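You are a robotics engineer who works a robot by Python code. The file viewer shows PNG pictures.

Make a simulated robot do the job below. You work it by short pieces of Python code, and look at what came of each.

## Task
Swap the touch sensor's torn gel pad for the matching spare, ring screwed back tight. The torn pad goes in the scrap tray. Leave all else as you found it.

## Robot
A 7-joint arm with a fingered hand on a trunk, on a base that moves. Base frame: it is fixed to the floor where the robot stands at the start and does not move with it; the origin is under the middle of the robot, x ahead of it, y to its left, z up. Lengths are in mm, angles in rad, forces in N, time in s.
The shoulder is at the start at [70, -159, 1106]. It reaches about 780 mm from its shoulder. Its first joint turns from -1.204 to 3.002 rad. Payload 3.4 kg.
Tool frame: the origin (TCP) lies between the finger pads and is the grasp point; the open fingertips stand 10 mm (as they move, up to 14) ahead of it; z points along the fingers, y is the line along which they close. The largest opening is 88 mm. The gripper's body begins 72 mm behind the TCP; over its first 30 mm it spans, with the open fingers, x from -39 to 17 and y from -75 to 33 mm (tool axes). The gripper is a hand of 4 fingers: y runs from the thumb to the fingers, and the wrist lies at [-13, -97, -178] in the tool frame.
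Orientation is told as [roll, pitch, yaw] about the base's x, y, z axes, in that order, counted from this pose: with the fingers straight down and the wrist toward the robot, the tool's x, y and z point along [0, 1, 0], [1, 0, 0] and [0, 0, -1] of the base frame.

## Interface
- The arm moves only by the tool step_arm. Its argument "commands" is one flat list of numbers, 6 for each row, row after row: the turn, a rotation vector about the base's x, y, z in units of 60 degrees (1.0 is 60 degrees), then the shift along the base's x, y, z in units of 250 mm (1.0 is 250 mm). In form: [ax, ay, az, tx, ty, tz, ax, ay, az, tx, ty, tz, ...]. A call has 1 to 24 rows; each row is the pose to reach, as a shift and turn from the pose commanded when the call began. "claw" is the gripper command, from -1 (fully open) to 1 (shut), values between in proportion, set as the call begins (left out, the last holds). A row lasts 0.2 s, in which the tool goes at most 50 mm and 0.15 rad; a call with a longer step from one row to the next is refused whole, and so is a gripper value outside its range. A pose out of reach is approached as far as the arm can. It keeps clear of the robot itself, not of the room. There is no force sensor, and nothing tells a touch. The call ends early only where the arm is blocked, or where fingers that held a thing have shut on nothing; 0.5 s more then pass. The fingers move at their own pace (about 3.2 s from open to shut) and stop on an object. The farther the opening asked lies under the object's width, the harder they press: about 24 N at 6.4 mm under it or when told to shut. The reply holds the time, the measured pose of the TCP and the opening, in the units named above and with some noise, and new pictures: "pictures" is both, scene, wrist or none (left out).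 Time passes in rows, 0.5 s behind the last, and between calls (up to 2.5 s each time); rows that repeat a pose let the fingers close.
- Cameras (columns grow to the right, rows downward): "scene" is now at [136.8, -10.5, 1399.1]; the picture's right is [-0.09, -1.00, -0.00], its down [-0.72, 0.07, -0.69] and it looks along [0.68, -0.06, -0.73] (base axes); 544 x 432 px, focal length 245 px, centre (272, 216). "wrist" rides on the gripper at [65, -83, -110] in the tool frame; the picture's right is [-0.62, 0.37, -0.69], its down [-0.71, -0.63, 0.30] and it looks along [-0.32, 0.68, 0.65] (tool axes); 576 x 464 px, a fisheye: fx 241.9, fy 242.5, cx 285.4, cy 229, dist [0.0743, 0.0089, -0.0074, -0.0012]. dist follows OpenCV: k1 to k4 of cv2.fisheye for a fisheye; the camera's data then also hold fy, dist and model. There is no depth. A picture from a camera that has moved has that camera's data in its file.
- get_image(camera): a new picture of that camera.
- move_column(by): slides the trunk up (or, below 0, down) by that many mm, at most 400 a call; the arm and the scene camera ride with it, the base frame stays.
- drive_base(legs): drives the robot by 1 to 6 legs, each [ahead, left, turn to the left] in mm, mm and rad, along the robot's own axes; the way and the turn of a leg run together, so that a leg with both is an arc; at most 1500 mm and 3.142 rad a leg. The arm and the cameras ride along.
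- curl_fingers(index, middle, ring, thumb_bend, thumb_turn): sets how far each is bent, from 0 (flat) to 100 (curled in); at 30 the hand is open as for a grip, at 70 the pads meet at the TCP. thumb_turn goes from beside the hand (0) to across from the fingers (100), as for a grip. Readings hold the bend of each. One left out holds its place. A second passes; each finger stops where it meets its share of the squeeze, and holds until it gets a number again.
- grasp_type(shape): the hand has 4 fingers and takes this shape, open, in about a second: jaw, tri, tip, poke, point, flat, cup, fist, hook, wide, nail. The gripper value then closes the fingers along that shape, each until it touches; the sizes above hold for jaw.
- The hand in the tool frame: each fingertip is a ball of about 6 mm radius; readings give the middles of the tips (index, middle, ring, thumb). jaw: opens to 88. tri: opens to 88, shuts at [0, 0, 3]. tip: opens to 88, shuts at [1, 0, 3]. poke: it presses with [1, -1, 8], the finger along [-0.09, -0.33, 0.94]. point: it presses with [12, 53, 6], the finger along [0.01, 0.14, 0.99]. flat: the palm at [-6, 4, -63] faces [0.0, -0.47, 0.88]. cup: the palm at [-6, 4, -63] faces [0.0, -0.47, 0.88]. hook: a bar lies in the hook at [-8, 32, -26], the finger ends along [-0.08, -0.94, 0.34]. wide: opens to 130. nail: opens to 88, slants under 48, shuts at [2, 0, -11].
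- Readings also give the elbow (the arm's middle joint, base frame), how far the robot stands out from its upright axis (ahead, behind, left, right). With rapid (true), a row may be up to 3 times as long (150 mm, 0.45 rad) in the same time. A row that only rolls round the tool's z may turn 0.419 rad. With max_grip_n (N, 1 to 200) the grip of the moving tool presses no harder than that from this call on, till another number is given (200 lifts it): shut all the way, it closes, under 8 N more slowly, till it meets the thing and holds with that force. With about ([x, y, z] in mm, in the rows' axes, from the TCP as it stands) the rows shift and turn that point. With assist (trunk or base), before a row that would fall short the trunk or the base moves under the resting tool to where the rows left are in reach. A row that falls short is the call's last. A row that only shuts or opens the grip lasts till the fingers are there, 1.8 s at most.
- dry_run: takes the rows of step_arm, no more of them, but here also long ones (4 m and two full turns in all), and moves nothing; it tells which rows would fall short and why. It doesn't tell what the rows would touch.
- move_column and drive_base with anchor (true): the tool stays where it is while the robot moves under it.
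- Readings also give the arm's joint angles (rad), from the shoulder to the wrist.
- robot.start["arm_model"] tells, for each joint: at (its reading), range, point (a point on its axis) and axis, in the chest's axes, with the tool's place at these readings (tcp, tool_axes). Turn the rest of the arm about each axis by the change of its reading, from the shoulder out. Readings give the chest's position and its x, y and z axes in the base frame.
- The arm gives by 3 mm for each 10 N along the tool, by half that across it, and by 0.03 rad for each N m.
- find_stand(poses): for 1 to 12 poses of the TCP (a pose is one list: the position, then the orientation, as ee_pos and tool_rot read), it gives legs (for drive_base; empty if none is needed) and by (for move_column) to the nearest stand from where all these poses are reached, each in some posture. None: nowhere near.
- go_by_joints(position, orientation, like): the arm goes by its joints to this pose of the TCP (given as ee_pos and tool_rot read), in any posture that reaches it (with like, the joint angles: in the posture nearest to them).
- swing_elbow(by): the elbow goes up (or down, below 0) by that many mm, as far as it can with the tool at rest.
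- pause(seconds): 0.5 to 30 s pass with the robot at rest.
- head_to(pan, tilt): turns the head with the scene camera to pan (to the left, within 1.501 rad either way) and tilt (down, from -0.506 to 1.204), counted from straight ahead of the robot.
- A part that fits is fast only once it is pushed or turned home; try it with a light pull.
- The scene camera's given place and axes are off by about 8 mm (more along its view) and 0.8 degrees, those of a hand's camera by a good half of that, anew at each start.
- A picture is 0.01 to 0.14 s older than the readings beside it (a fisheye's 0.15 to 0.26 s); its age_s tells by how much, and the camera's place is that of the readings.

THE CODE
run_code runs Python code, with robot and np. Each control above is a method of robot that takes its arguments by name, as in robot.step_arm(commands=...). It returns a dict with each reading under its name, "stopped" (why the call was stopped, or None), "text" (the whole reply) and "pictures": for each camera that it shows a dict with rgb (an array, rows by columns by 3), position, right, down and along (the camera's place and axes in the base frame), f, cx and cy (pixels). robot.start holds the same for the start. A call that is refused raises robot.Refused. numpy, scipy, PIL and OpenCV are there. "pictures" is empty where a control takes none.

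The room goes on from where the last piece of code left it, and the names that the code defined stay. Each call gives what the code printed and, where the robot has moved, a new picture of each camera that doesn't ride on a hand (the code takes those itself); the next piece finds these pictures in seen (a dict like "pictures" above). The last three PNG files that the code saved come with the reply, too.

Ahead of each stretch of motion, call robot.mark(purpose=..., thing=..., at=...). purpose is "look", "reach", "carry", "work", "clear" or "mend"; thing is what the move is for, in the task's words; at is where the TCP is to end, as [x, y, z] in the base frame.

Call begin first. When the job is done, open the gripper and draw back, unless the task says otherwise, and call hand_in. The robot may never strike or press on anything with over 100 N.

Request:
begin()

```text
The code runs in /workdir/runs/start0.
t: 0.0
ee_pos: [326.9, -519.0, 1026.1]
tool_rot: [0.0, 0.0, 0.0]
width: 87.6
shape: jaw
bend: [30.0, 30.0, 30.0, 30.0, 97.0]
fingertips: [[4.8, 48.2, 2.0], [-9.2, 50.9, 3.0], [-23.3, 50.5, 1.1], [0.1, -50.2, 2.0]]
joint angles: [2.962, 0.41, -1.122, 1.721, 0.801, -0.864, -1.665]
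elbow: [125.3, -295.6, 1344.4]
trunk travel left (down, up): [-728.0, 112.0]
robot x, y, heading: [-0.8, 2.1, -0.002]
stands out: [391.0, 225.0, 222.0, 576.0]
chest position: [0.5, -2.1, 1105.2]
chest axes: [[1.0, 0.0, 0.0], [0.0, 1.0, 0.0017], [0.0, -0.0017, 1.0]]
head pan, tilt: [-0.093, 0.813]
at 0 s; pictures: scene
```

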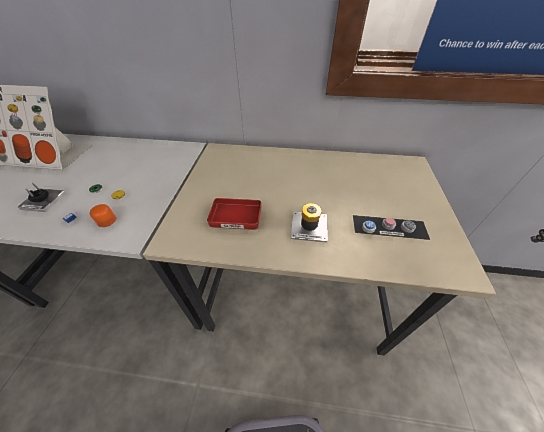

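```python
from PIL import Image
import cv2, json
s=robot.start
print({k:v for k,v in s.items() if k not in('pictures','text')})
r=robot.get_image(camera='scene')
p=r['pictures']['scene']
print({k:v for k,v in p.items() if k!='rgb'})
im=Image.fromarray(p['rgb'])
im.crop((190,170,450,270)).resize((1560,600),Image.BICUBIC).save('a.png')
im.crop((0,70,150,250)).resize((900,1080),Image.BICUBIC).save('b.png')
r=robot.get_image(camera='wrist')
w=r['pictures']['wrist']
print({k:v for k,v in w.items() if k!='rgb'})
Image.fromarray(w['rgb']).save('c.png')
```

```text
{'stopped': None, 't': 0.0, 'ee_pos': [326.9, -519.0, 1026.1], 'tool_rot': [0.0, 0.0, 0.0], 'width': 87.6, 'shape': 'jaw', 'bend': [30.0, 30.0, 30.0, 30.0, 97.0], 'fingertips': [[4.8, 48.2, 2.0], [-9.2, 50.9, 3.0], [-23.3, 50.5, 1.1], [0.1, -50.2, 2.0]], 'joint angles': [2.962, 0.41, -1.122, 1.721, 0.801, -0.864, -1.665], 'elbow': [125.3, -295.6, 1344.4], 'trunk travel left (down, up)': [-728.0, 112.0], 'robot x, y, heading': [-0.8, 2.1, -0.002], 'stands out': [391.0, 225.0, 222.0, 576.0], 'chest position': [0.5, -2.1, 1105.2], 'chest axes': [[1.0, 0.0, 0.0], [0.0, 1.0, 0.0017], [0.0, -0.0017, 1.0]], 'head pan, tilt': [-0.093, 0.813], 'arm_model': {'at': [2.96095, 0.4098, -1.12207, 1.72159, 0.80041, -0.86359, -1.66574], 'range': [[-1.15192, 2.96706], [-0.40143, 2.56563], [-2.56563, 2.56563], [0.03491, 2.51327], [-2.86234, 2.86234], [-2.00713, 2.00713], [-3.00197, 3.00197]], 'point': [[70.0, -90.2, 0.4], [70.0, -156.9, 0.5], [83.8, -190.2, 76.3], [126.5, -291.5, 240.8], [163.8, -377.2, 212.1], [230.1, -527.9, 100.7], [263.2, -528.0, 56.8]], 'axis': [[0.0, -1.0, 0.0017], [0.9837, -0.0003, -0.1796], [0.1648, -0.3968, 0.903], [0.9174, 0.3979, 0.0075], [0.3334, -0.7582, -0.5604], [-0.7948, 0.0936, -0.5995], [0.602, -0.002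, -0.7985]], 'slides': [False, False, False, False, False, False, False], 'tcp': [327.0, -515.7, -77.1], 'tool_axes': [[0.0002, 1.0, -0.0024], [1.0, -0.0002, 0.0003], [0.0003, -0.0024, -1.0]]}}
{'position': array([ 136.8,  -10.5, 1399.1]), 'right': array([-0.0926, -0.9957, -0.0017]), 'down': array([-0.7231,  0.0684, -0.6874]), 'along': array([ 0.6846, -0.0624, -0.7263]), 'f': 244.8, 'cx': 272.0, 'cy': 216.0, 'age_s': 0.03}
{'position': array([ 245.5, -455.9, 1135.2]), 'right': array([ 0.3673, -0.6202,  0.6931]), 'down': array([-0.6306, -0.7139, -0.3045]), 'along': array([ 0.6837, -0.3253, -0.6533]), 'f': 241.9, 'cx': 285.4, 'cy': 229.0, 'fy': 242.5, 'dist': array([ 0.0743,  0.0089, -0.0074, -0.0012]), 'model': 'fisheye', 'age_s': 0.169}
at 0 s; pictures: a.png, b.png, c.png
```

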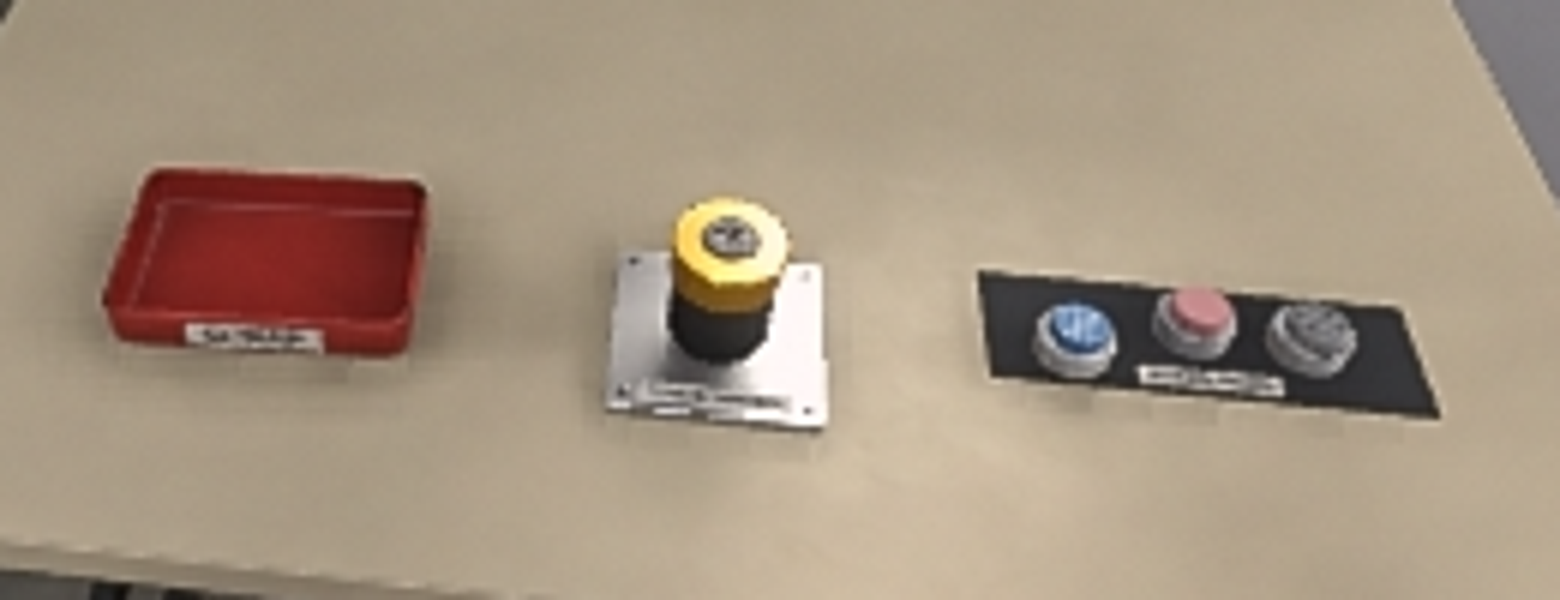

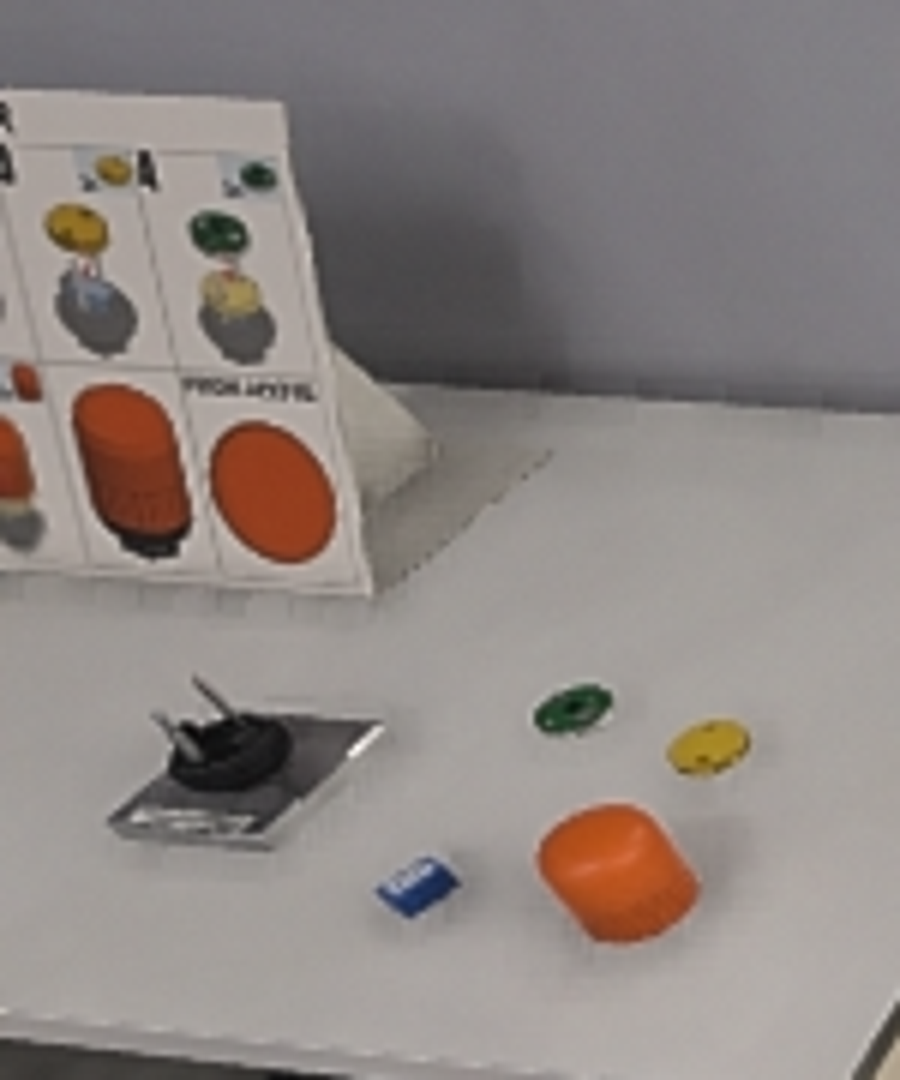

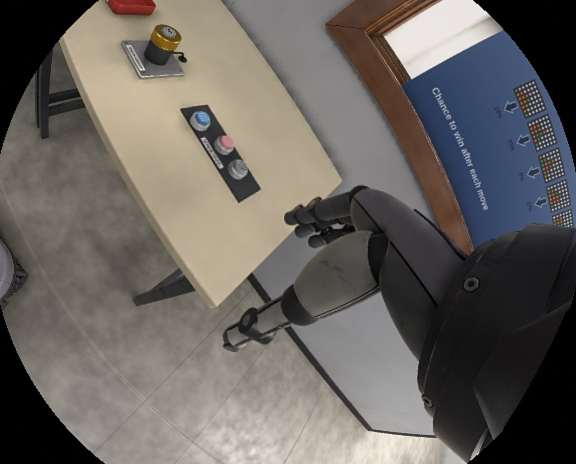

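```python
def ray(p,u,v):
    if p.get('model')=='fisheye':
        K=np.array([[p['f'],0,p['cx']],[0,p['fy'],p['cy']],[0,0,1]])
        xd=(u-p['cx'])/p['f']; yd=(v-p['cy'])/p['fy']
        td=np.hypot(xd,yd); k=p['dist']; t=td
        for i in range(30):
            g=t*(1+k[0]*t**2+k[1]*t**4+k[2]*t**6+k[3]*t**8)-td
            dg=1+3*k[0]*t**2+5*k[1]*t**4+7*k[2]*t**6+9*k[3]*t**8
            t-=g/dg
        sc=np.sin(t)/max(td,1e-9)
        d=xd*sc*np.array(p['right'])+yd*sc*np.array(p['down'])+np.cos(t)*np.array(p['along'])
    else:
        d=(u-p['cx'])/p['f']*np.array(p['right'])+(v-p['cy'])/p['f']*np.array(p['down'])+np.array(p['along'])
    return np.array(p['position'],float), d/np.linalg.norm(d)
def proj(p,X):
    X=np.atleast_2d(np.array(X,float))-p['position']
    x=X@p['right'];y=X@p['down'];z=X@p['along']
    if p.get('model')=='fisheye':
        rr=np.hypot(x,y);t=np.arctan2(rr,z);k=p['dist']
        td=t*(1+k[0]*t**2+k[1]*t**4+k[2]*t**6+k[3]*t**8)
        o=np.stack([p['cx']+p['f']*td*x/rr,p['cy']+p['fy']*td*y/rr],1)
    else:
        o=np.stack([p['cx']+p['f']*x/z,p['cy']+p['f']*y/z],1)
    return o
def tri(obs):
    A=np.zeros((3,3));b=np.zeros(3);R=[]
    for p,u,v in obs:
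        o,d=ray(p,u,v);M=np.eye(3)-np.outer(d,d);A+=M;b+=M@o;R.append((o,d))
    X=np.linalg.solve(A,b)
    return X.round(1),[round(float(np.linalg.norm(np.cross(X-o,d))),1) for o,d in R]
def onz(p,u,v,z):
    o,d=ray(p,u,v);return (o+d*(z-o[2])/d[2]).round(1)
def crop(p,box,sc,name):
    rgb=p['rgb'] if isinstance(p,dict) else p
    im=Image.fromarray(np.clip(rgb,0,255).astype(np.uint8)).crop(box)
    im=im.resize((im.width*sc,im.height*sc),Image.BICUBIC); im.save(name); return im
def avg(cam,n=6):
    ps=[robot.get_image(camera=cam)['pictures'][cam] for i in range(n)]
    q=dict(ps[-1]); q['rgb']=np.mean([x['rgb'].astype(float) for x in ps],0).round().astype(np.uint8)
    for k in('position','right','down','along'): q[k]=np.mean([x[k] for x in ps],0)
    return q
S0=avg('scene');W0=avg('wrist')
crop(W0,(100,0,280,210),6,'a.png')
crop(S0,(280,190,440,250),10,'b.png')
```

```text
at 0 s; pictures: a.png, b.png
```

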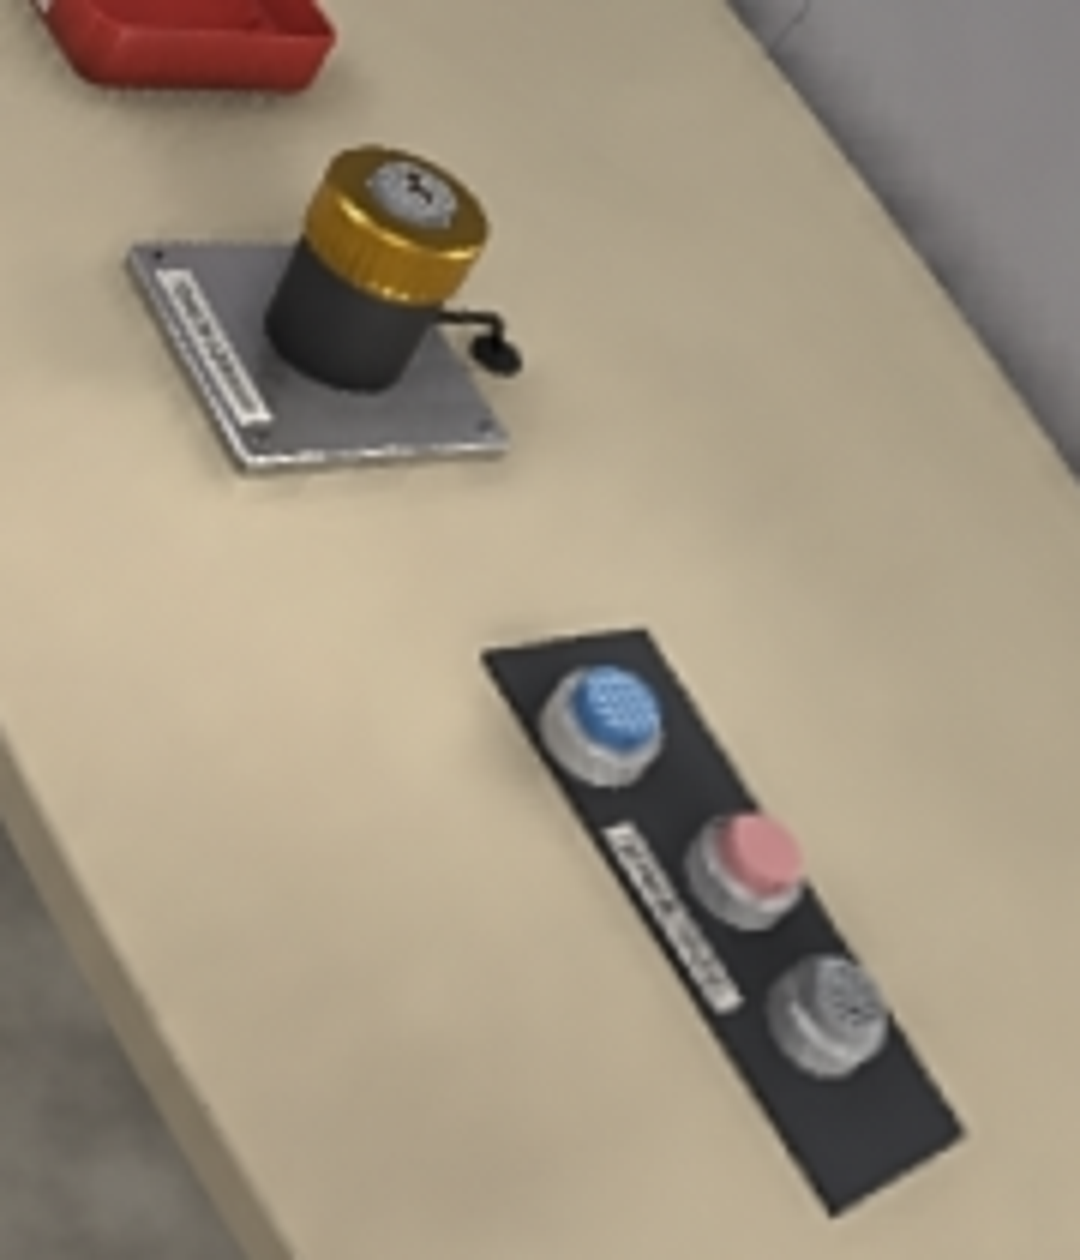

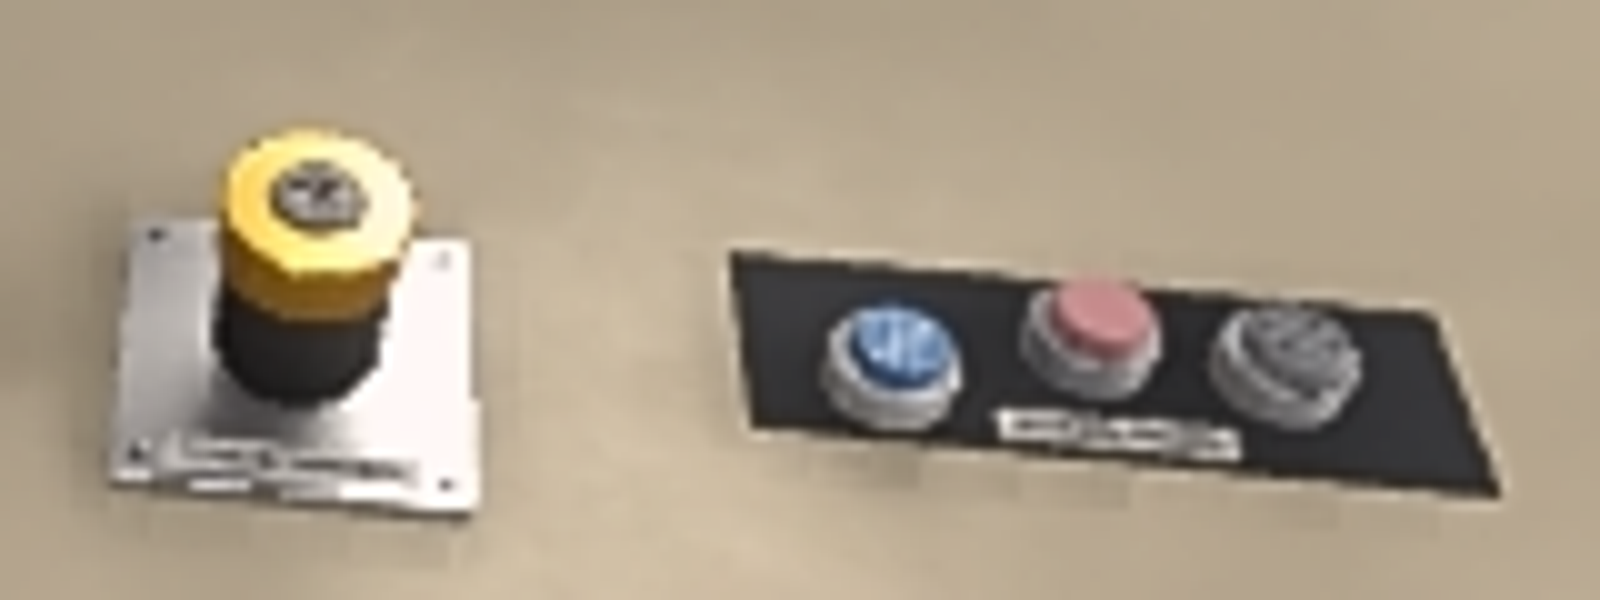

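```python
fs=lambda x,y:(S0,280+x/10,190+y/10)
fw=lambda x,y:(W0,100+x/6,y/6)
for n,a,b in [('padtop',(318,192),(414,190)),('blue',(900,338),(620,703)),('pink',(1103,310),(765,848)),('grey',(1300,335),(850,990)),
 ('mat FL',(730,252),(645,629)),('mat NL',(752,428),(481,654)),('mat NR',(1503,498),(833,1219)),('mat FR',(1435,312),(966,1133)),
 ('scr NL',(135,455),(158,256)),('scr NR',(447,484),(260,440)),('scr FR',(441,259),(485,427))]:
    print(n,tri([fs(*a),fw(*b)]))
print('table corner',tri([(S0,495,292),(W0,215,306)]), tri([(S0,425,156),(W0,343,181)]))
```

```text
padtop (array([ 635.7, -174. ,  877.6]), [7.0, 7.0])
blue (array([ 597.8, -351.1,  835.9]), [6.8, 6.8])
pink (array([ 600.1, -414.5,  839.9]), [6.6, 6.6])
grey (array([ 579.9, -464.4,  846.1]), [6.4, 6.4])
mat FL (array([ 658.4, -323.1,  813.5]), [6.8, 6.8])
mat NL (array([ 587.5, -307.7,  813. ]), [5.1, 5.1])
mat NR (array([ 529.2, -509.4,  827.9]), [5.4, 5.4])
mat FR (array([ 597.9, -523.8,  829.2]), [7.3, 7.3])
scr NL (array([ 597.5, -118. ,  810.2]), [4.7, 4.7])
scr NR (array([ 574. , -208.9,  814.3]), [4.9, 4.9])
scr FR (array([ 662.8, -227.8,  815. ]), [6.7, 6.7])
table corner (array([ 356. , -568.4,  844.7]), [1.9, 1.9]) (array([ 952.8, -720.3,  817.4]), [13.5, 13.5])
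at 0 s; pictures: none, as the robot has not moved
```

```python
from scipy.spatial.transform import Rotation as Ro
from scipy.optimize import least_squares
am=robot.start['arm_model']
Q0=np.array(am['at']);PT=np.array(am['point']);AX=np.array(am['axis']);RG=np.array(am['range'])
def fk(q,full=False):
    R=np.eye(3);t=np.zeros(3);pts=[]
    for i in range(7):
        pts.append(R@PT[i]+t)
        Ri=Ro.from_rotvec(AX[i]/np.linalg.norm(AX[i])*(q[i]-Q0[i])).as_matrix()
        ti=PT[i]-Ri@PT[i]
        t=R@ti+t;R=R@Ri
    o=(R@np.array(am['tcp'])+t, R@np.array(am['tool_axes']).T)
    return o+(np.array(pts),) if full else o
R0=np.array([[0,1,0],[1,0,0],[0,0,-1.]]).T
def Rt(rpy): return Ro.from_euler('xyz',rpy).as_matrix()@R0
def ik(P,R,q0,chest=np.array([0.5,-2.1,1105.2])):
    def f(q):
        p,r=fk(q);return np.r_[(p+chest-P),200*Ro.from_matrix(r@R.T).as_rotvec(),0.5*(q-q0)]
    s=least_squares(f,np.clip(q0,RG[:,0]+1e-3,RG[:,1]-1e-3),bounds=(RG[:,0],RG[:,1]))
    return s.x,np.linalg.norm(s.fun[:6])
cur=np.array(robot.start['ee_pos'])
for P in ([635,-174,870],[550,-174,870],[480,-174,870]):
    print(P)
    q0,e=ik(np.array(P),Rt([0,0,0]),Q0)
    for sg in(1,-1):
        q=q0
        for y in np.arange(0,3.3,0.4)*sg:
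            q,e=ik(np.array(P),Rt([0,0,y]),q);print(round(y,1),q.round(2),round(e,1))
            if e>3:break
d=(np.array([635,-174,870])-cur)/250
for sg in (1,-1):
    rows=[]
    for y in np.arange(0,3.3,0.2)*sg: rows+=[0,0,y/(np.pi/3),*d]
    print(robot.dry_run(commands=rows)['text'])
```

```text
[635, -174, 870]
0.0 [ 2.13 -0.19 -0.32  1.41  1.36 -0.31 -1.13] 0.0
0.4 [ 2.1  -0.03 -0.25  1.31  1.26 -0.51 -1.49] 0.0
0.8 [ 2.01  0.05 -0.26  1.1   1.1  -0.82 -1.67] 0.0
1.2 [ 1.83  0.11 -0.27  0.72  0.97 -1.17 -1.79] 0.0
1.6 [ 1.57  0.16 -0.29  0.2   0.93 -1.52 -1.89] 13.1
-0.0 [ 2.13 -0.19 -0.32  1.41  1.36 -0.31 -1.13] 0.0
-0.4 [ 2.08 -0.4  -0.46  1.4   0.89 -0.27 -0.14] 0.0
-0.8 [ 2.05 -0.4  -0.4   1.28 -0.03 -0.46  1.09] 0.0
-1.2 [ 1.93 -0.4  -0.45  1.03 -0.1  -0.84  1.5 ] 0.0
-1.6 [ 1.73 -0.3  -0.52  0.59 -0.07 -1.3   1.79] 0.0
-2.0 [ 1.56 -0.2  -0.67  0.2   0.12 -1.65  2.08] 18.6
[550, -174, 870]
0.0 [ 2.37  0.28  0.12  1.86  0.85  0.21 -1.1 ] 0.0
0.4 [ 2.35  0.42  0.13  1.78  0.62 -0.05 -1.34] 0.0
0.8 [ 2.28  0.48  0.15  1.62  0.45 -0.38 -1.54] 0.0
1.2 [ 2.17  0.48  0.2   1.41  0.32 -0.73 -1.74] 0.0
1.6 [ 2.04  0.43  0.26  1.15  0.22 -1.08 -1.96] 0.0
2.0 [ 1.89  0.34  0.31  0.86  0.13 -1.41 -2.19] 0.0
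2.4 [ 1.73  0.22  0.32  0.53  0.04 -1.73 -2.47] 0.0
2.8 [ 1.57  0.09  0.26  0.2  -0.07 -1.98 -2.81] 3.0
-0.0 [ 2.37  0.28  0.12  1.86  0.85  0.21 -1.1 ] 0.0
-0.4 [ 2.36  0.15  0.15  1.85  1.28  0.42 -1.06] 0.0
-0.8 [ 2.3   0.11  0.23  1.75  1.62  0.7  -1.01] 0.0
-1.2 [ 2.22  0.07  0.29  1.59  1.89  0.96 -0.91] 0.0
-1.6 [ 2.12  0.04  0.32  1.36  2.12  1.21 -0.78] 0.0
-2.0 [ 1.99  0.03  0.34  1.1   2.31  1.45 -0.62] 0.0
-2.4 [ 1.85  0.03  0.35  0.8   2.47  1.68 -0.43] 0.0
-2.8 [ 1.68  0.04  0.39  0.45  2.61  1.9  -0.2 ] 0.0
-3.2 [1.57 0.05 0.33 0.21 2.86 2.01 0.08] 3.7
[480, -174, 870]
0.0 [ 2.5   0.44  0.13  2.16  0.64  0.41 -0.99] 0.0
0.4 [ 2.5   0.57  0.09  2.09  0.39  0.13 -1.22] 0.0
0.8 [ 2.46  0.65  0.11  1.95  0.21 -0.2  -1.43] 0.0
1.2 [ 2.36  0.68  0.19  1.77  0.08 -0.54 -1.65] 0.0
1.6 [ 2.24  0.65  0.29  1.58 -0.01 -0.86 -1.87] 0.0
2.0 [ 2.12  0.57  0.37  1.4  -0.09 -1.15 -2.11] 0.0
2.4 [ 2.03  0.47  0.43  1.25 -0.19 -1.39 -2.36] 0.0
2.8 [ 1.98  0.37  0.46  1.16 -0.33 -1.54 -2.63] 0.0
3.2 [ 1.98  0.29  0.47  1.17 -0.5  -1.61 -2.9 ] 0.0
-0.0 [ 2.5   0.44  0.13  2.16  0.64  0.41 -0.99] 0.0
-0.4 [ 2.47  0.31  0.2   2.16  1.    0.61 -0.84] 0.0
-0.8 [ 2.41  0.23  0.29  2.07  1.38  0.81 -0.75] 0.0
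-1.2 [ 2.33  0.19  0.36  1.92  1.7   1.01 -0.66] 0.0
-1.6 [ 2.25  0.16  0.4   1.74  1.96  1.2  -0.53] 0.0
-2.0 [ 2.16  0.16  0.42  1.55  2.19  1.36 -0.38] 0.0
-2.4 [ 2.09  0.17  0.42  1.37  2.39  1.49 -0.2 ] 0.0
-2.8 [2.03 0.21 0.41 1.23 2.58 1.58 0.03] 0.0
-3.2 [2.   0.27 0.39 1.16 2.76 1.58 0.28] 0.0
would fall short: row 9, 10, 11, 12, 13, 14, 15, 16, 17 (row 9: the arm is stretched; short by 1.0 mm and 0.192 rad; no clear posture reaches the last pose from here; it does with the base 200.0 mm ahead and 0.0 to the left; with assist the robot looks for a place from which the rows are in reach)
fingertips at the last pose, as now bent (base frame): [[586.0, -181.0, 869.0], [585.0, -167.0, 868.0], [584.0, -153.0, 871.0], [685.0, -170.0, 870.0]]
would fall short: row 10, 11, 12, 13, 14, 15, 16, 17 (row 10: the arm is stretched; short by 1.0 mm and 0.07 rad; no clear posture reaches the last pose from here; it does with the base 200.0 mm ahead and 0.0 to the left; with assist the robot looks for a place from which the rows are in reach)
fingertips at the last pose, as now bent (base frame): [[586.0, -175.0, 869.0], [586.0, -161.0, 868.0], [587.0, -147.0, 871.0], [685.0, -176.0, 870.0]]
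at 0 s; pictures: scene
```

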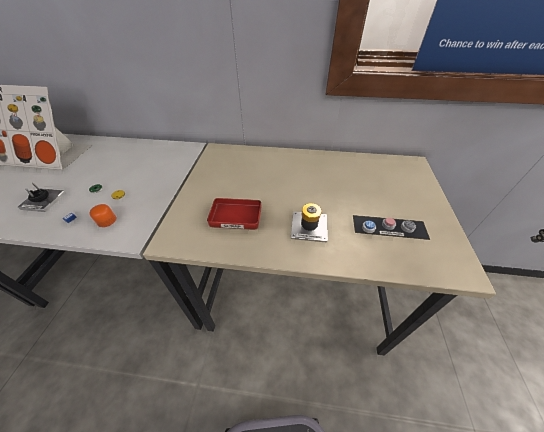

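```python
for n,uv in dict(edgeL=(143,256),edgeR=(495,292),tray=(235,215),mid=(320,275)).items(): print(n,onz(S0,*uv,815))
for n,uv in dict(legL=(211,330),legR=(381,353)).items(): print(n,onz(S0,*uv,0))
for bx,by in((150,0),(150,50),(170,60)):
    ch=np.array([bx,by,1105.2]);print('base',bx,by)
    for n,P in(('sensor',[635,-174,865]),('tray',[680,45,850]),('spare',[595,-480,830])):
        q0,e=ik(np.array(P),Rt([0,0,0]),np.array([2.5,.44,.13,2.16,.64,.41,-.99]),ch)
        o=[]
        for sg in(1,-1):
            q=q0
            for y in np.arange(0,4.3,0.2)*sg:
                q,e=ik(np.array(P),Rt([0,0,y]),q,ch)
                if e>1:break
            o.append(round(y,1))
        print(n,q0.round(2),o)
```

```text
edgeL [565.8 319.6 815. ]
edgeR [ 370.  -598.9  815. ]
tray [703.4  60.4 815. ]
mid [ 459.  -168.4  815. ]
legL [633.  280.5   0. ]
legR [ 437.2 -598.8    0. ]
base 150 0
sensor [ 2.47  0.45  0.13  2.14  0.63  0.4  -0.99] [np.float64(3.8), np.float64(-4.2)]
tray [ 2.19 -0.08  0.55  1.72  1.29  0.58 -1.17] [np.float64(2.6), np.float64(-2.0)]
spare [ 2.63  1.01 -0.44  1.56  0.35 -0.24 -1.41] [np.float64(1.6), np.float64(-3.2)]
base 150 50
sensor [ 2.52  0.55  0.01  2.1   0.55  0.31 -1.06] [np.float64(3.6), np.float64(-4.2)]
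tray [ 2.26 -0.03  0.43  1.82  1.15  0.47 -1.06] [np.float64(3.0), np.float64(-2.6)]
spare [ 2.51  1.05 -0.39  1.33  0.35 -0.41 -1.42] [np.float64(1.0), np.float64(-3.0)]
base 170 60
sensor [ 2.58  0.61 -0.04  2.17  0.5   0.34 -1.07] [np.float64(3.8), np.float64(-4.2)]
tray [ 2.29  0.01  0.43  1.92  1.04  0.5  -0.95] [np.float64(3.8), np.float64(-4.2)]
spare [ 2.59  1.08 -0.49  1.35  0.37 -0.43 -1.47] [np.float64(1.2), np.float64(-3.0)]
at 0 s; pictures: none, as the robot has not moved
```

```python
robot.mark(purpose='reach',thing='ring of the touch sensor',at=[482,-519,1026])
r=robot.drive_base(legs=[[155,0,0]])
print(r['text'])
S1=avg('scene');W1=avg('wrist')
crop(W1,(0,0,576,464),2,'a.png')
crop(S1,(180,210,480,330),5,'b.png')
```

```text
t: 1.8
ee_pos: [482.3, -519.2, 1027.0]
tool_rot: [0.0, 0.0, -0.002]
width: 87.7
shape: jaw
bend: [30.0, 30.0, 30.0, 30.0, 97.0]
fingertips: [[4.8, 48.2, 2.0], [-9.2, 50.9, 3.0], [-23.3, 50.5, 1.1], [0.1, -50.2, 2.0]]
joint angles: [2.96, 0.41, -1.122, 1.719, 0.799, -0.866, -1.665]
elbow: [283.1, -295.3, 1343.2]
trunk travel left (down, up): [-728.0, 112.0]
robot x, y, heading: [155.0, -1.4, 0.0]
stands out: [392.0, 240.0, 223.0, 576.0]
chest position: [155.6, -2.3, 1106.3]
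chest axes: [[1.0, -0.0009, -0.0007], [0.0009, 1.0, 0.0018], [0.0007, -0.0018, 1.0]]
head pan, tilt: [-0.093, 0.813]
at 2 s; pictures: scene, a.png, b.png
```

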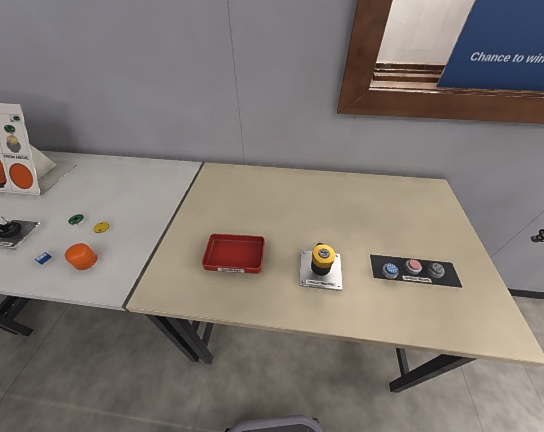

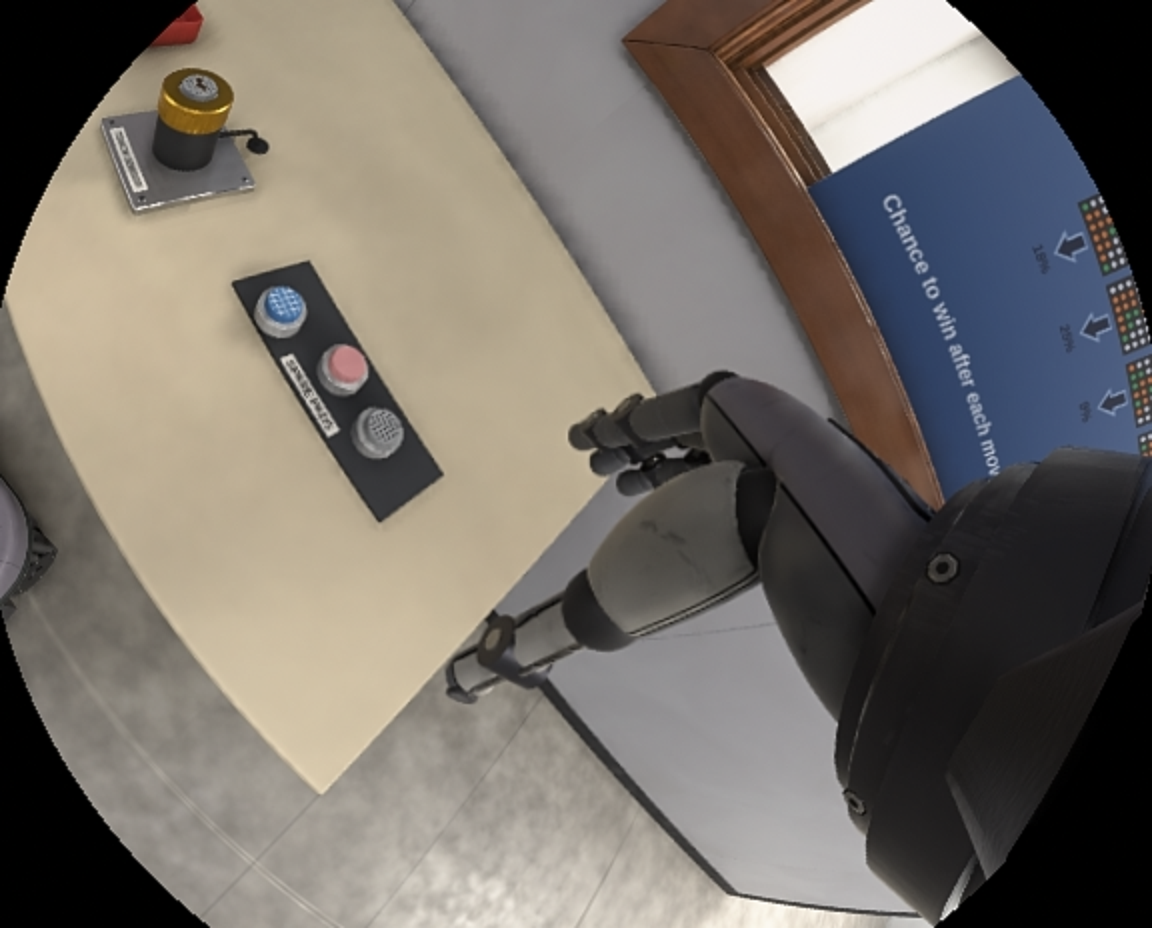

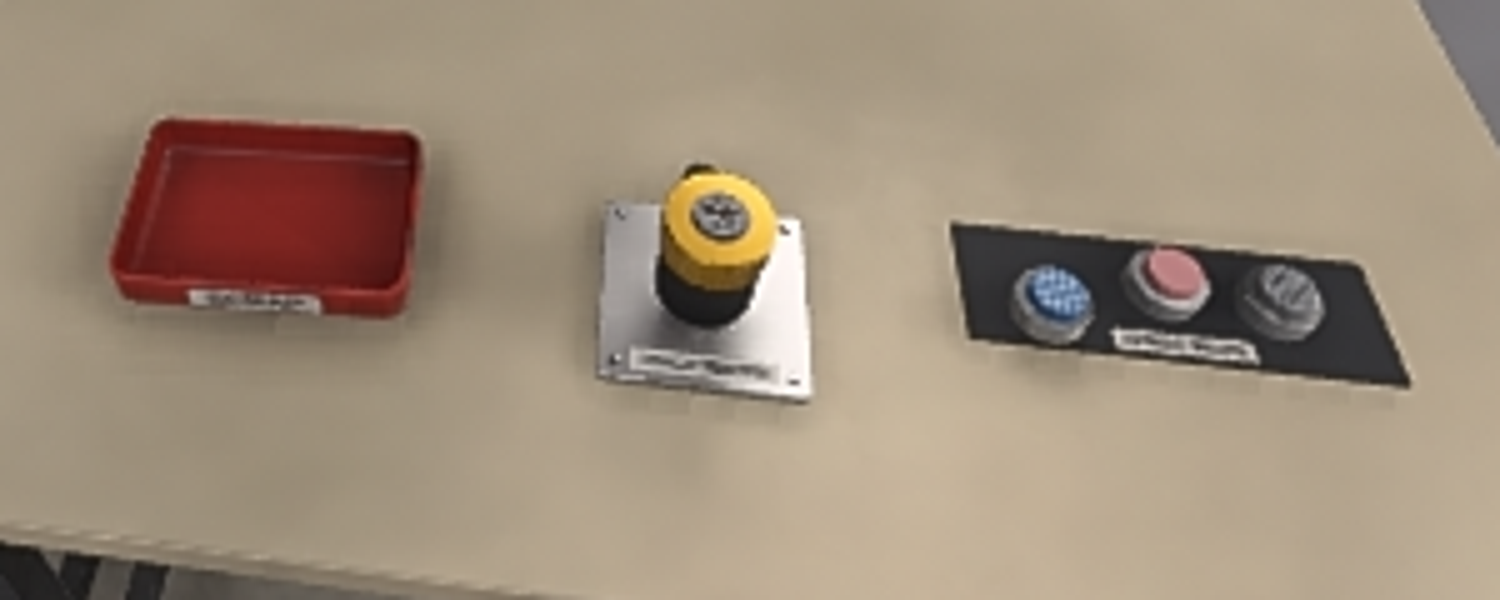

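```python
crop(W1,(40,20,240,270),5,'a.png')
cur=np.array(r['ee_pos'])
U=np.pi/3
for y0 in(-3.2,-2.6):
    rows=[]
    for t in np.linspace(0,1,5)[1:]: rows+=[0,0,y0*t/U,*((np.array([635,-174,960])-cur)*t/250)]
    d=(np.array([635,-174,865])-cur)/250
    ys=np.arange(y0,3.9,0.4)
    for y in ys: rows+=[0,0,y/U,*d]
    print(ys.round(1));print(robot.dry_run(commands=rows)['text'])
```

```text
[-3.2 -2.8 -2.4 -2.  -1.6 -1.2 -0.8 -0.4 -0.   0.4  0.8  1.2  1.6  2.
  2.4  2.8  3.2  3.6]
would fall short: row 2 (row 2: the arm would meet the robot's body; short by 71.0 mm and 0.611 rad; another posture of the arm reaches the last pose; with assist the robot looks for a place from which the rows are in reach)
fingertips at the last pose, as now bent (base frame): [[592.0, -200.0, 864.0], [585.0, -187.0, 862.0], [579.0, -175.0, 865.0], [679.0, -151.0, 864.0]]
[-2.6 -2.2 -1.8 -1.4 -1.  -0.6 -0.2  0.2  0.6  1.   1.4  1.8  2.2  2.6
  3.   3.4  3.8]
would fall short: row 2, 21 (row 2: the arm would meet the robot's body; short by 55.0 mm and 0.384 rad; another posture of the arm reaches the last pose; with assist the robot looks for a place from which the rows are in reach)
fingertips at the last pose, as now bent (base frame): [[598.0, -207.0, 864.0], [589.0, -197.0, 862.0], [581.0, -186.0, 865.0], [674.0, -143.0, 864.0]]
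at 2 s; pictures: scene, a.png
```

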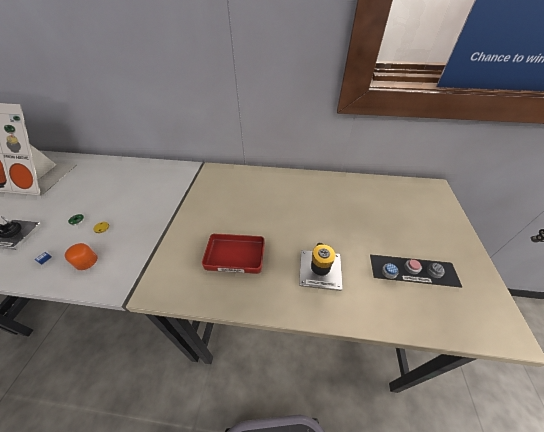

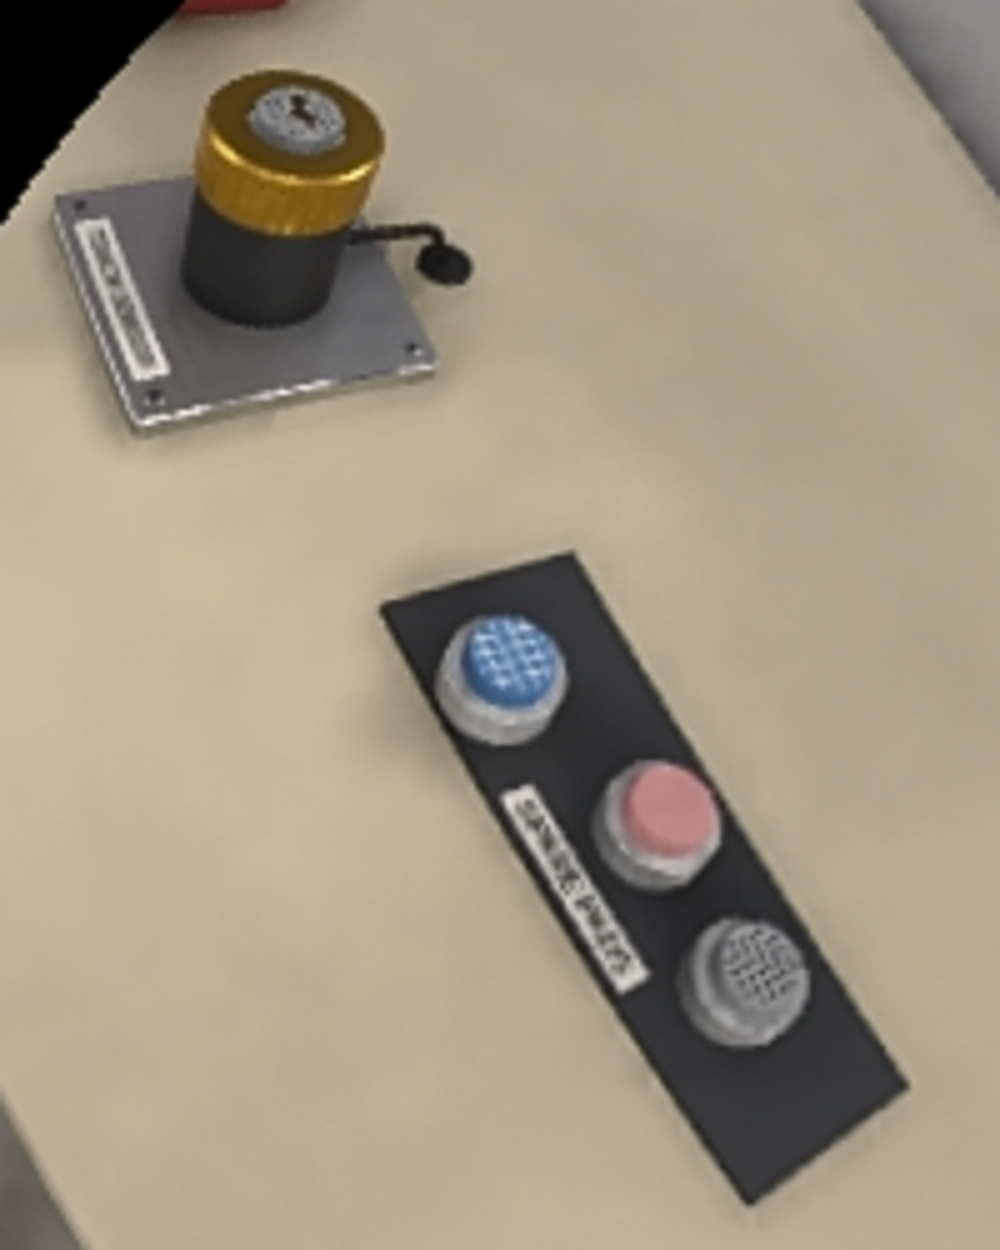

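```python
from scipy.spatial.transform import Slerp
CP=np.array(r['ee_pos'],float);CY=np.array(r['tool_rot'],float)
def rot(rpy): return Ro.from_euler('xyz',rpy)
def path(wps,step=40,ang=0.14,P0=None,Y0=None):
    P=CP.copy() if P0 is None else np.array(P0,float);Y=CY.copy() if Y0 is None else np.array(Y0,float);out=[]
    for w in wps:
        p=np.array(w[0],float);y=np.array([0,0,w[1]],float) if np.isscalar(w[1]) else np.array(w[1],float)
        st=w[2] if len(w)>2 else step; an=w[3] if len(w)>3 else ang
        n=int(max(1,np.ceil(np.linalg.norm(p-P)/st-1e-6),np.ceil(np.linalg.norm(y-Y)/an-1e-6)))
        for t in np.arange(1,n+1)/n: out.append((P+(p-P)*t,Y+(y-Y)*t))
        P,Y=p,y
    return out
def torows(ps):
    rows=[]
    for p,y in ps: rows+=[*((rot(y)*rot(CY).inv()).as_rotvec()/U),*((p-CP)/250)]
    return [float(x) for x in rows]
def dry(ps): return robot.dry_run(commands=torows(ps))['text'].split('\n')[0]
def show(r): print({k:r.get(k) for k in('t','stopped','ee_pos','tool_rot','width','bend','fingertips','joint angles','chest position')})
LOG=[]
def go(ps,**kw):
    global CP,CY,last
    for i in range(0,len(ps),24):
        c=ps[i:i+24]
        r=robot.step_arm(commands=torows(c),**kw);last=r
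        LOG.append((c[-1],{k:v for k,v in r.items() if k!='pictures'}))
        if r['stopped'] or 'short' in r['text']:
            print(r['text']);CP=np.array(r['ee_pos'],float)
            y=np.array(r['tool_rot'],float);y[2]+=2*np.pi*round((c[-1][1][2]-y[2])/(2*np.pi));CY=y
            raise RuntimeError('stopped')
        CP,CY=c[-1][0].copy(),c[-1][1].copy()
    show(r);return r
fw1=lambda x,y:(W1,40+x/5-.5,20+y/5-.5)
fw=lambda x,y:(W0,100+x/6-.5,y/6-.5)
for n,a,b in [('padtop',(299,113),(414,190)),('grey',(760,965),(850,990)),
 ('mat FL',(574,550),(645,629)),('mat NL',(379,606),(481,654)),('mat NR',(750,1207),(833,1219)),('mat FR',(910,1086),(966,1133)),
 ('scr NL',(80,205),(158,256)),('scr NR',(154,397),(260,440)),('scr FR',(412,348),(485,427))]:
    print(n,tri([fw1(*a),fw(*b)]))
print(dry(path([([600,-300,980],-0.5),([635,-174,950],-1.2),([635,-174,950],-3.0)],step=60,ang=0.2)))
print(dry(path([([635,-174,950],0,500),([635,-174,865],0,500),([635,-174,865],-3.2)],step=60,ang=0.2)))
print(dry(path([([635,-174,950],0,500),([635,-174,865],0,500),([635,-174,865],3.8)],step=60,ang=0.2)))
```

```text
padtop (array([ 641.9, -162.2,  865.8]), [0.9, 0.9])
grey (array([ 599. , -461.8,  820.7]), [0.2, 0.2])
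mat FL (array([ 671.9, -313. ,  794.5]), [1.1, 1.1])
mat NL (array([ 599.7, -297.5,  794.4]), [0.8, 0.8])
mat NR (array([ 554.1, -511.7,  792.2]), [0.6, 0.6])
mat FR (array([ 624.1, -525.9,  796. ]), [0.4, 0.4])
scr NL (array([ 601. , -107.8,  801. ]), [0.9, 0.9])
scr NR (array([ 581. , -197.8,  800.9]), [0.7, 0.7])
scr FR (array([ 670.4, -217.4,  801. ]), [0.7, 0.7])
would fall short: row 6, 8 (row 6: the arm would meet the robot's body; short by 16.0 mm and 0.087 rad; another posture of the arm reaches the last pose; with assist the robot looks for a place from which the rows are in reach)
would fall short: row 3, 4, 5, 6, 7, 8, 9, 10, 11, 12, 13, 14, 15, 16, 17, 18 (row 3: the arm would meet the robot's body; short by 0.0 mm and 0.087 rad; another posture of the arm reaches the last pose; with assist the robot looks for a place from which the rows are in reach)
every row is in reach
at 2 s; pictures: scene
```

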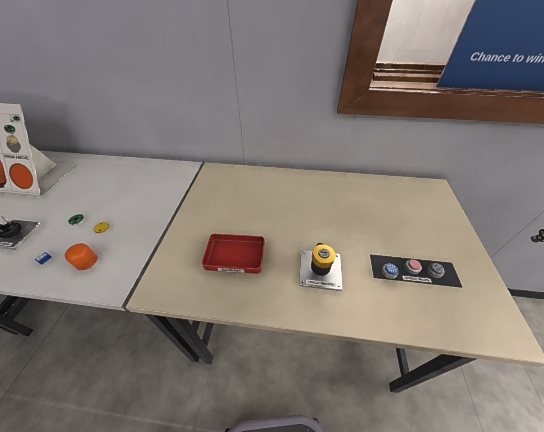

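```python
robot.mark(purpose='reach',thing='ring of the touch sensor',at=[641,-162,850])
ps=path([([641,-162,925],0)])
print(dry(ps))
r=robot.grasp_type(shape='tri');show(r)
r=go(ps)
W2=avg('wrist');S2=avg('scene')
crop(W2,(0,0,576,464),2,'a.png')
```

```text
every row is in reach
{'t': 2.7, 'stopped': None, 'ee_pos': [481.3, -520.1, 1026.8], 'tool_rot': [0.0, 0.0, -0.002], 'width': 86.5, 'bend': [31.0, 30.0, 92.0, 30.0, 97.0], 'fingertips': [[6.7, 49.5, 1.4], [-7.5, 50.3, 3.4], [-21.1, -6.3, -41.5], [0.1, -50.2, 2.0]], 'joint angles': [2.96, 0.41, -1.122, 1.721, 0.799, -0.866, -1.665], 'chest position': [155.1, -2.1, 1106.6]}
{'t': 6.2, 'stopped': None, 'ee_pos': [640.2, -162.1, 925.5], 'tool_rot': [0.0, 0.0, -0.002], 'width': 86.5, 'bend': [31.0, 30.0, 95.0, 30.0, 97.0], 'fingertips': [[6.7, 49.5, 1.4], [-7.5, 50.3, 3.4], [-21.1, -6.7, -45.7], [0.1, -50.2, 2.0]], 'joint angles': [2.658, -0.223, -0.164, 2.169, 2.124, -0.288, -2.009], 'chest position': [156.2, -0.5, 1105.3]}
at 6 s; pictures: scene, a.png
```

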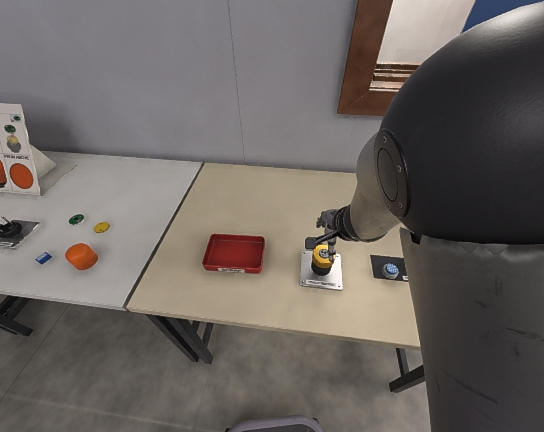

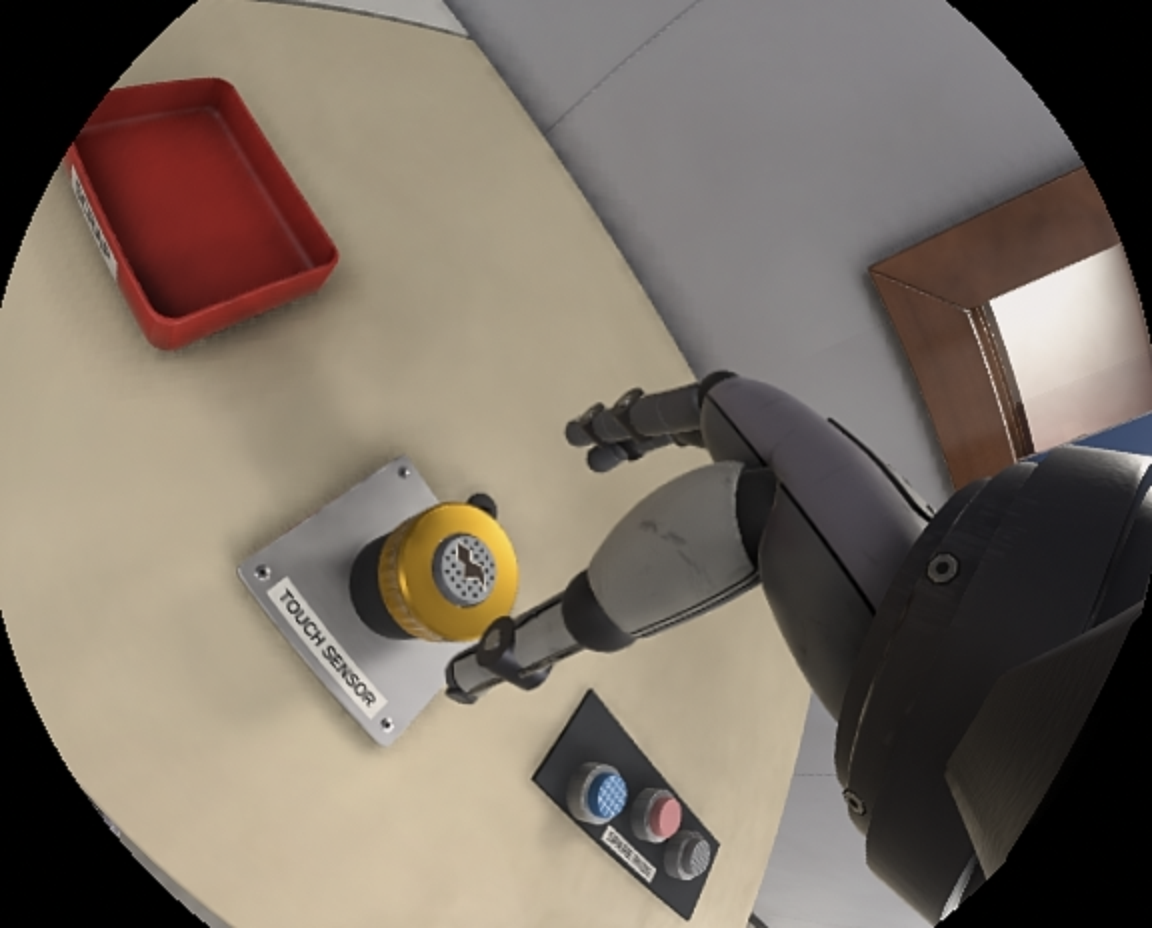

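```python
from PIL import ImageDraw
def toolpose(r):
    return np.array(r['ee_pos'],float),Rt(r['tool_rot'])
def ov(p,box,sc,name,pts=[],curves=[],grid=0):
    im=crop(p,box,sc,name);d=ImageDraw.Draw(im)
    off=.5 if p.get('model')=='fisheye' else 0
    T=lambda X:(proj(p,X)+off-np.array(box[:2]))*sc
    for X in pts:
        u,v=T(X)[0];d.line([u-6,v,u+6,v],fill='red');d.line([u,v-6,u,v+6],fill='red')
    for c in curves:
        for u,v in T(c): d.ellipse([u-1,v-1,u+1,v+1],fill=(0,255,0))
    im.save(name);return im
def circ(c,rad,n=48,R=np.eye(3)):
    a=np.arange(n)*2*np.pi/n;return np.array(c)+rad*np.stack([np.cos(a),np.sin(a),0*a],1)@R.T
P,R=toolpose(r)
ov(W2,(110,180,330,390),6,'a.png',pts=[P+R@np.array(t) for t in r['fingertips']])
crop(W2,(255,335,375,464),8,'b.png')
crop(S2,(290,200,370,300),10,'c.png')
print({k:v for k,v in W2.items() if k!='rgb'})
g=robot.get_image(camera='wrist');print(g['text'],g.keys())
```

```text
{'position': array([ 558. ,  -97.2, 1034.7]), 'right': array([ 0.3664, -0.6211,  0.6929]), 'down': array([-0.6303, -0.7134, -0.3061]), 'along': array([ 0.6844, -0.3246, -0.6528]), 'f': 241.9, 'cx': 285.4, 'cy': 229.0, 'fy': 242.5, 'dist': array([ 0.0743,  0.0089, -0.0074, -0.0012]), 'model': 'fisheye', 'age_s': 0.164}
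taken dict_keys(['stopped', 'text', 'taken', 'pictures'])
at 6 s; pictures: a.png, b.png, c.png
```

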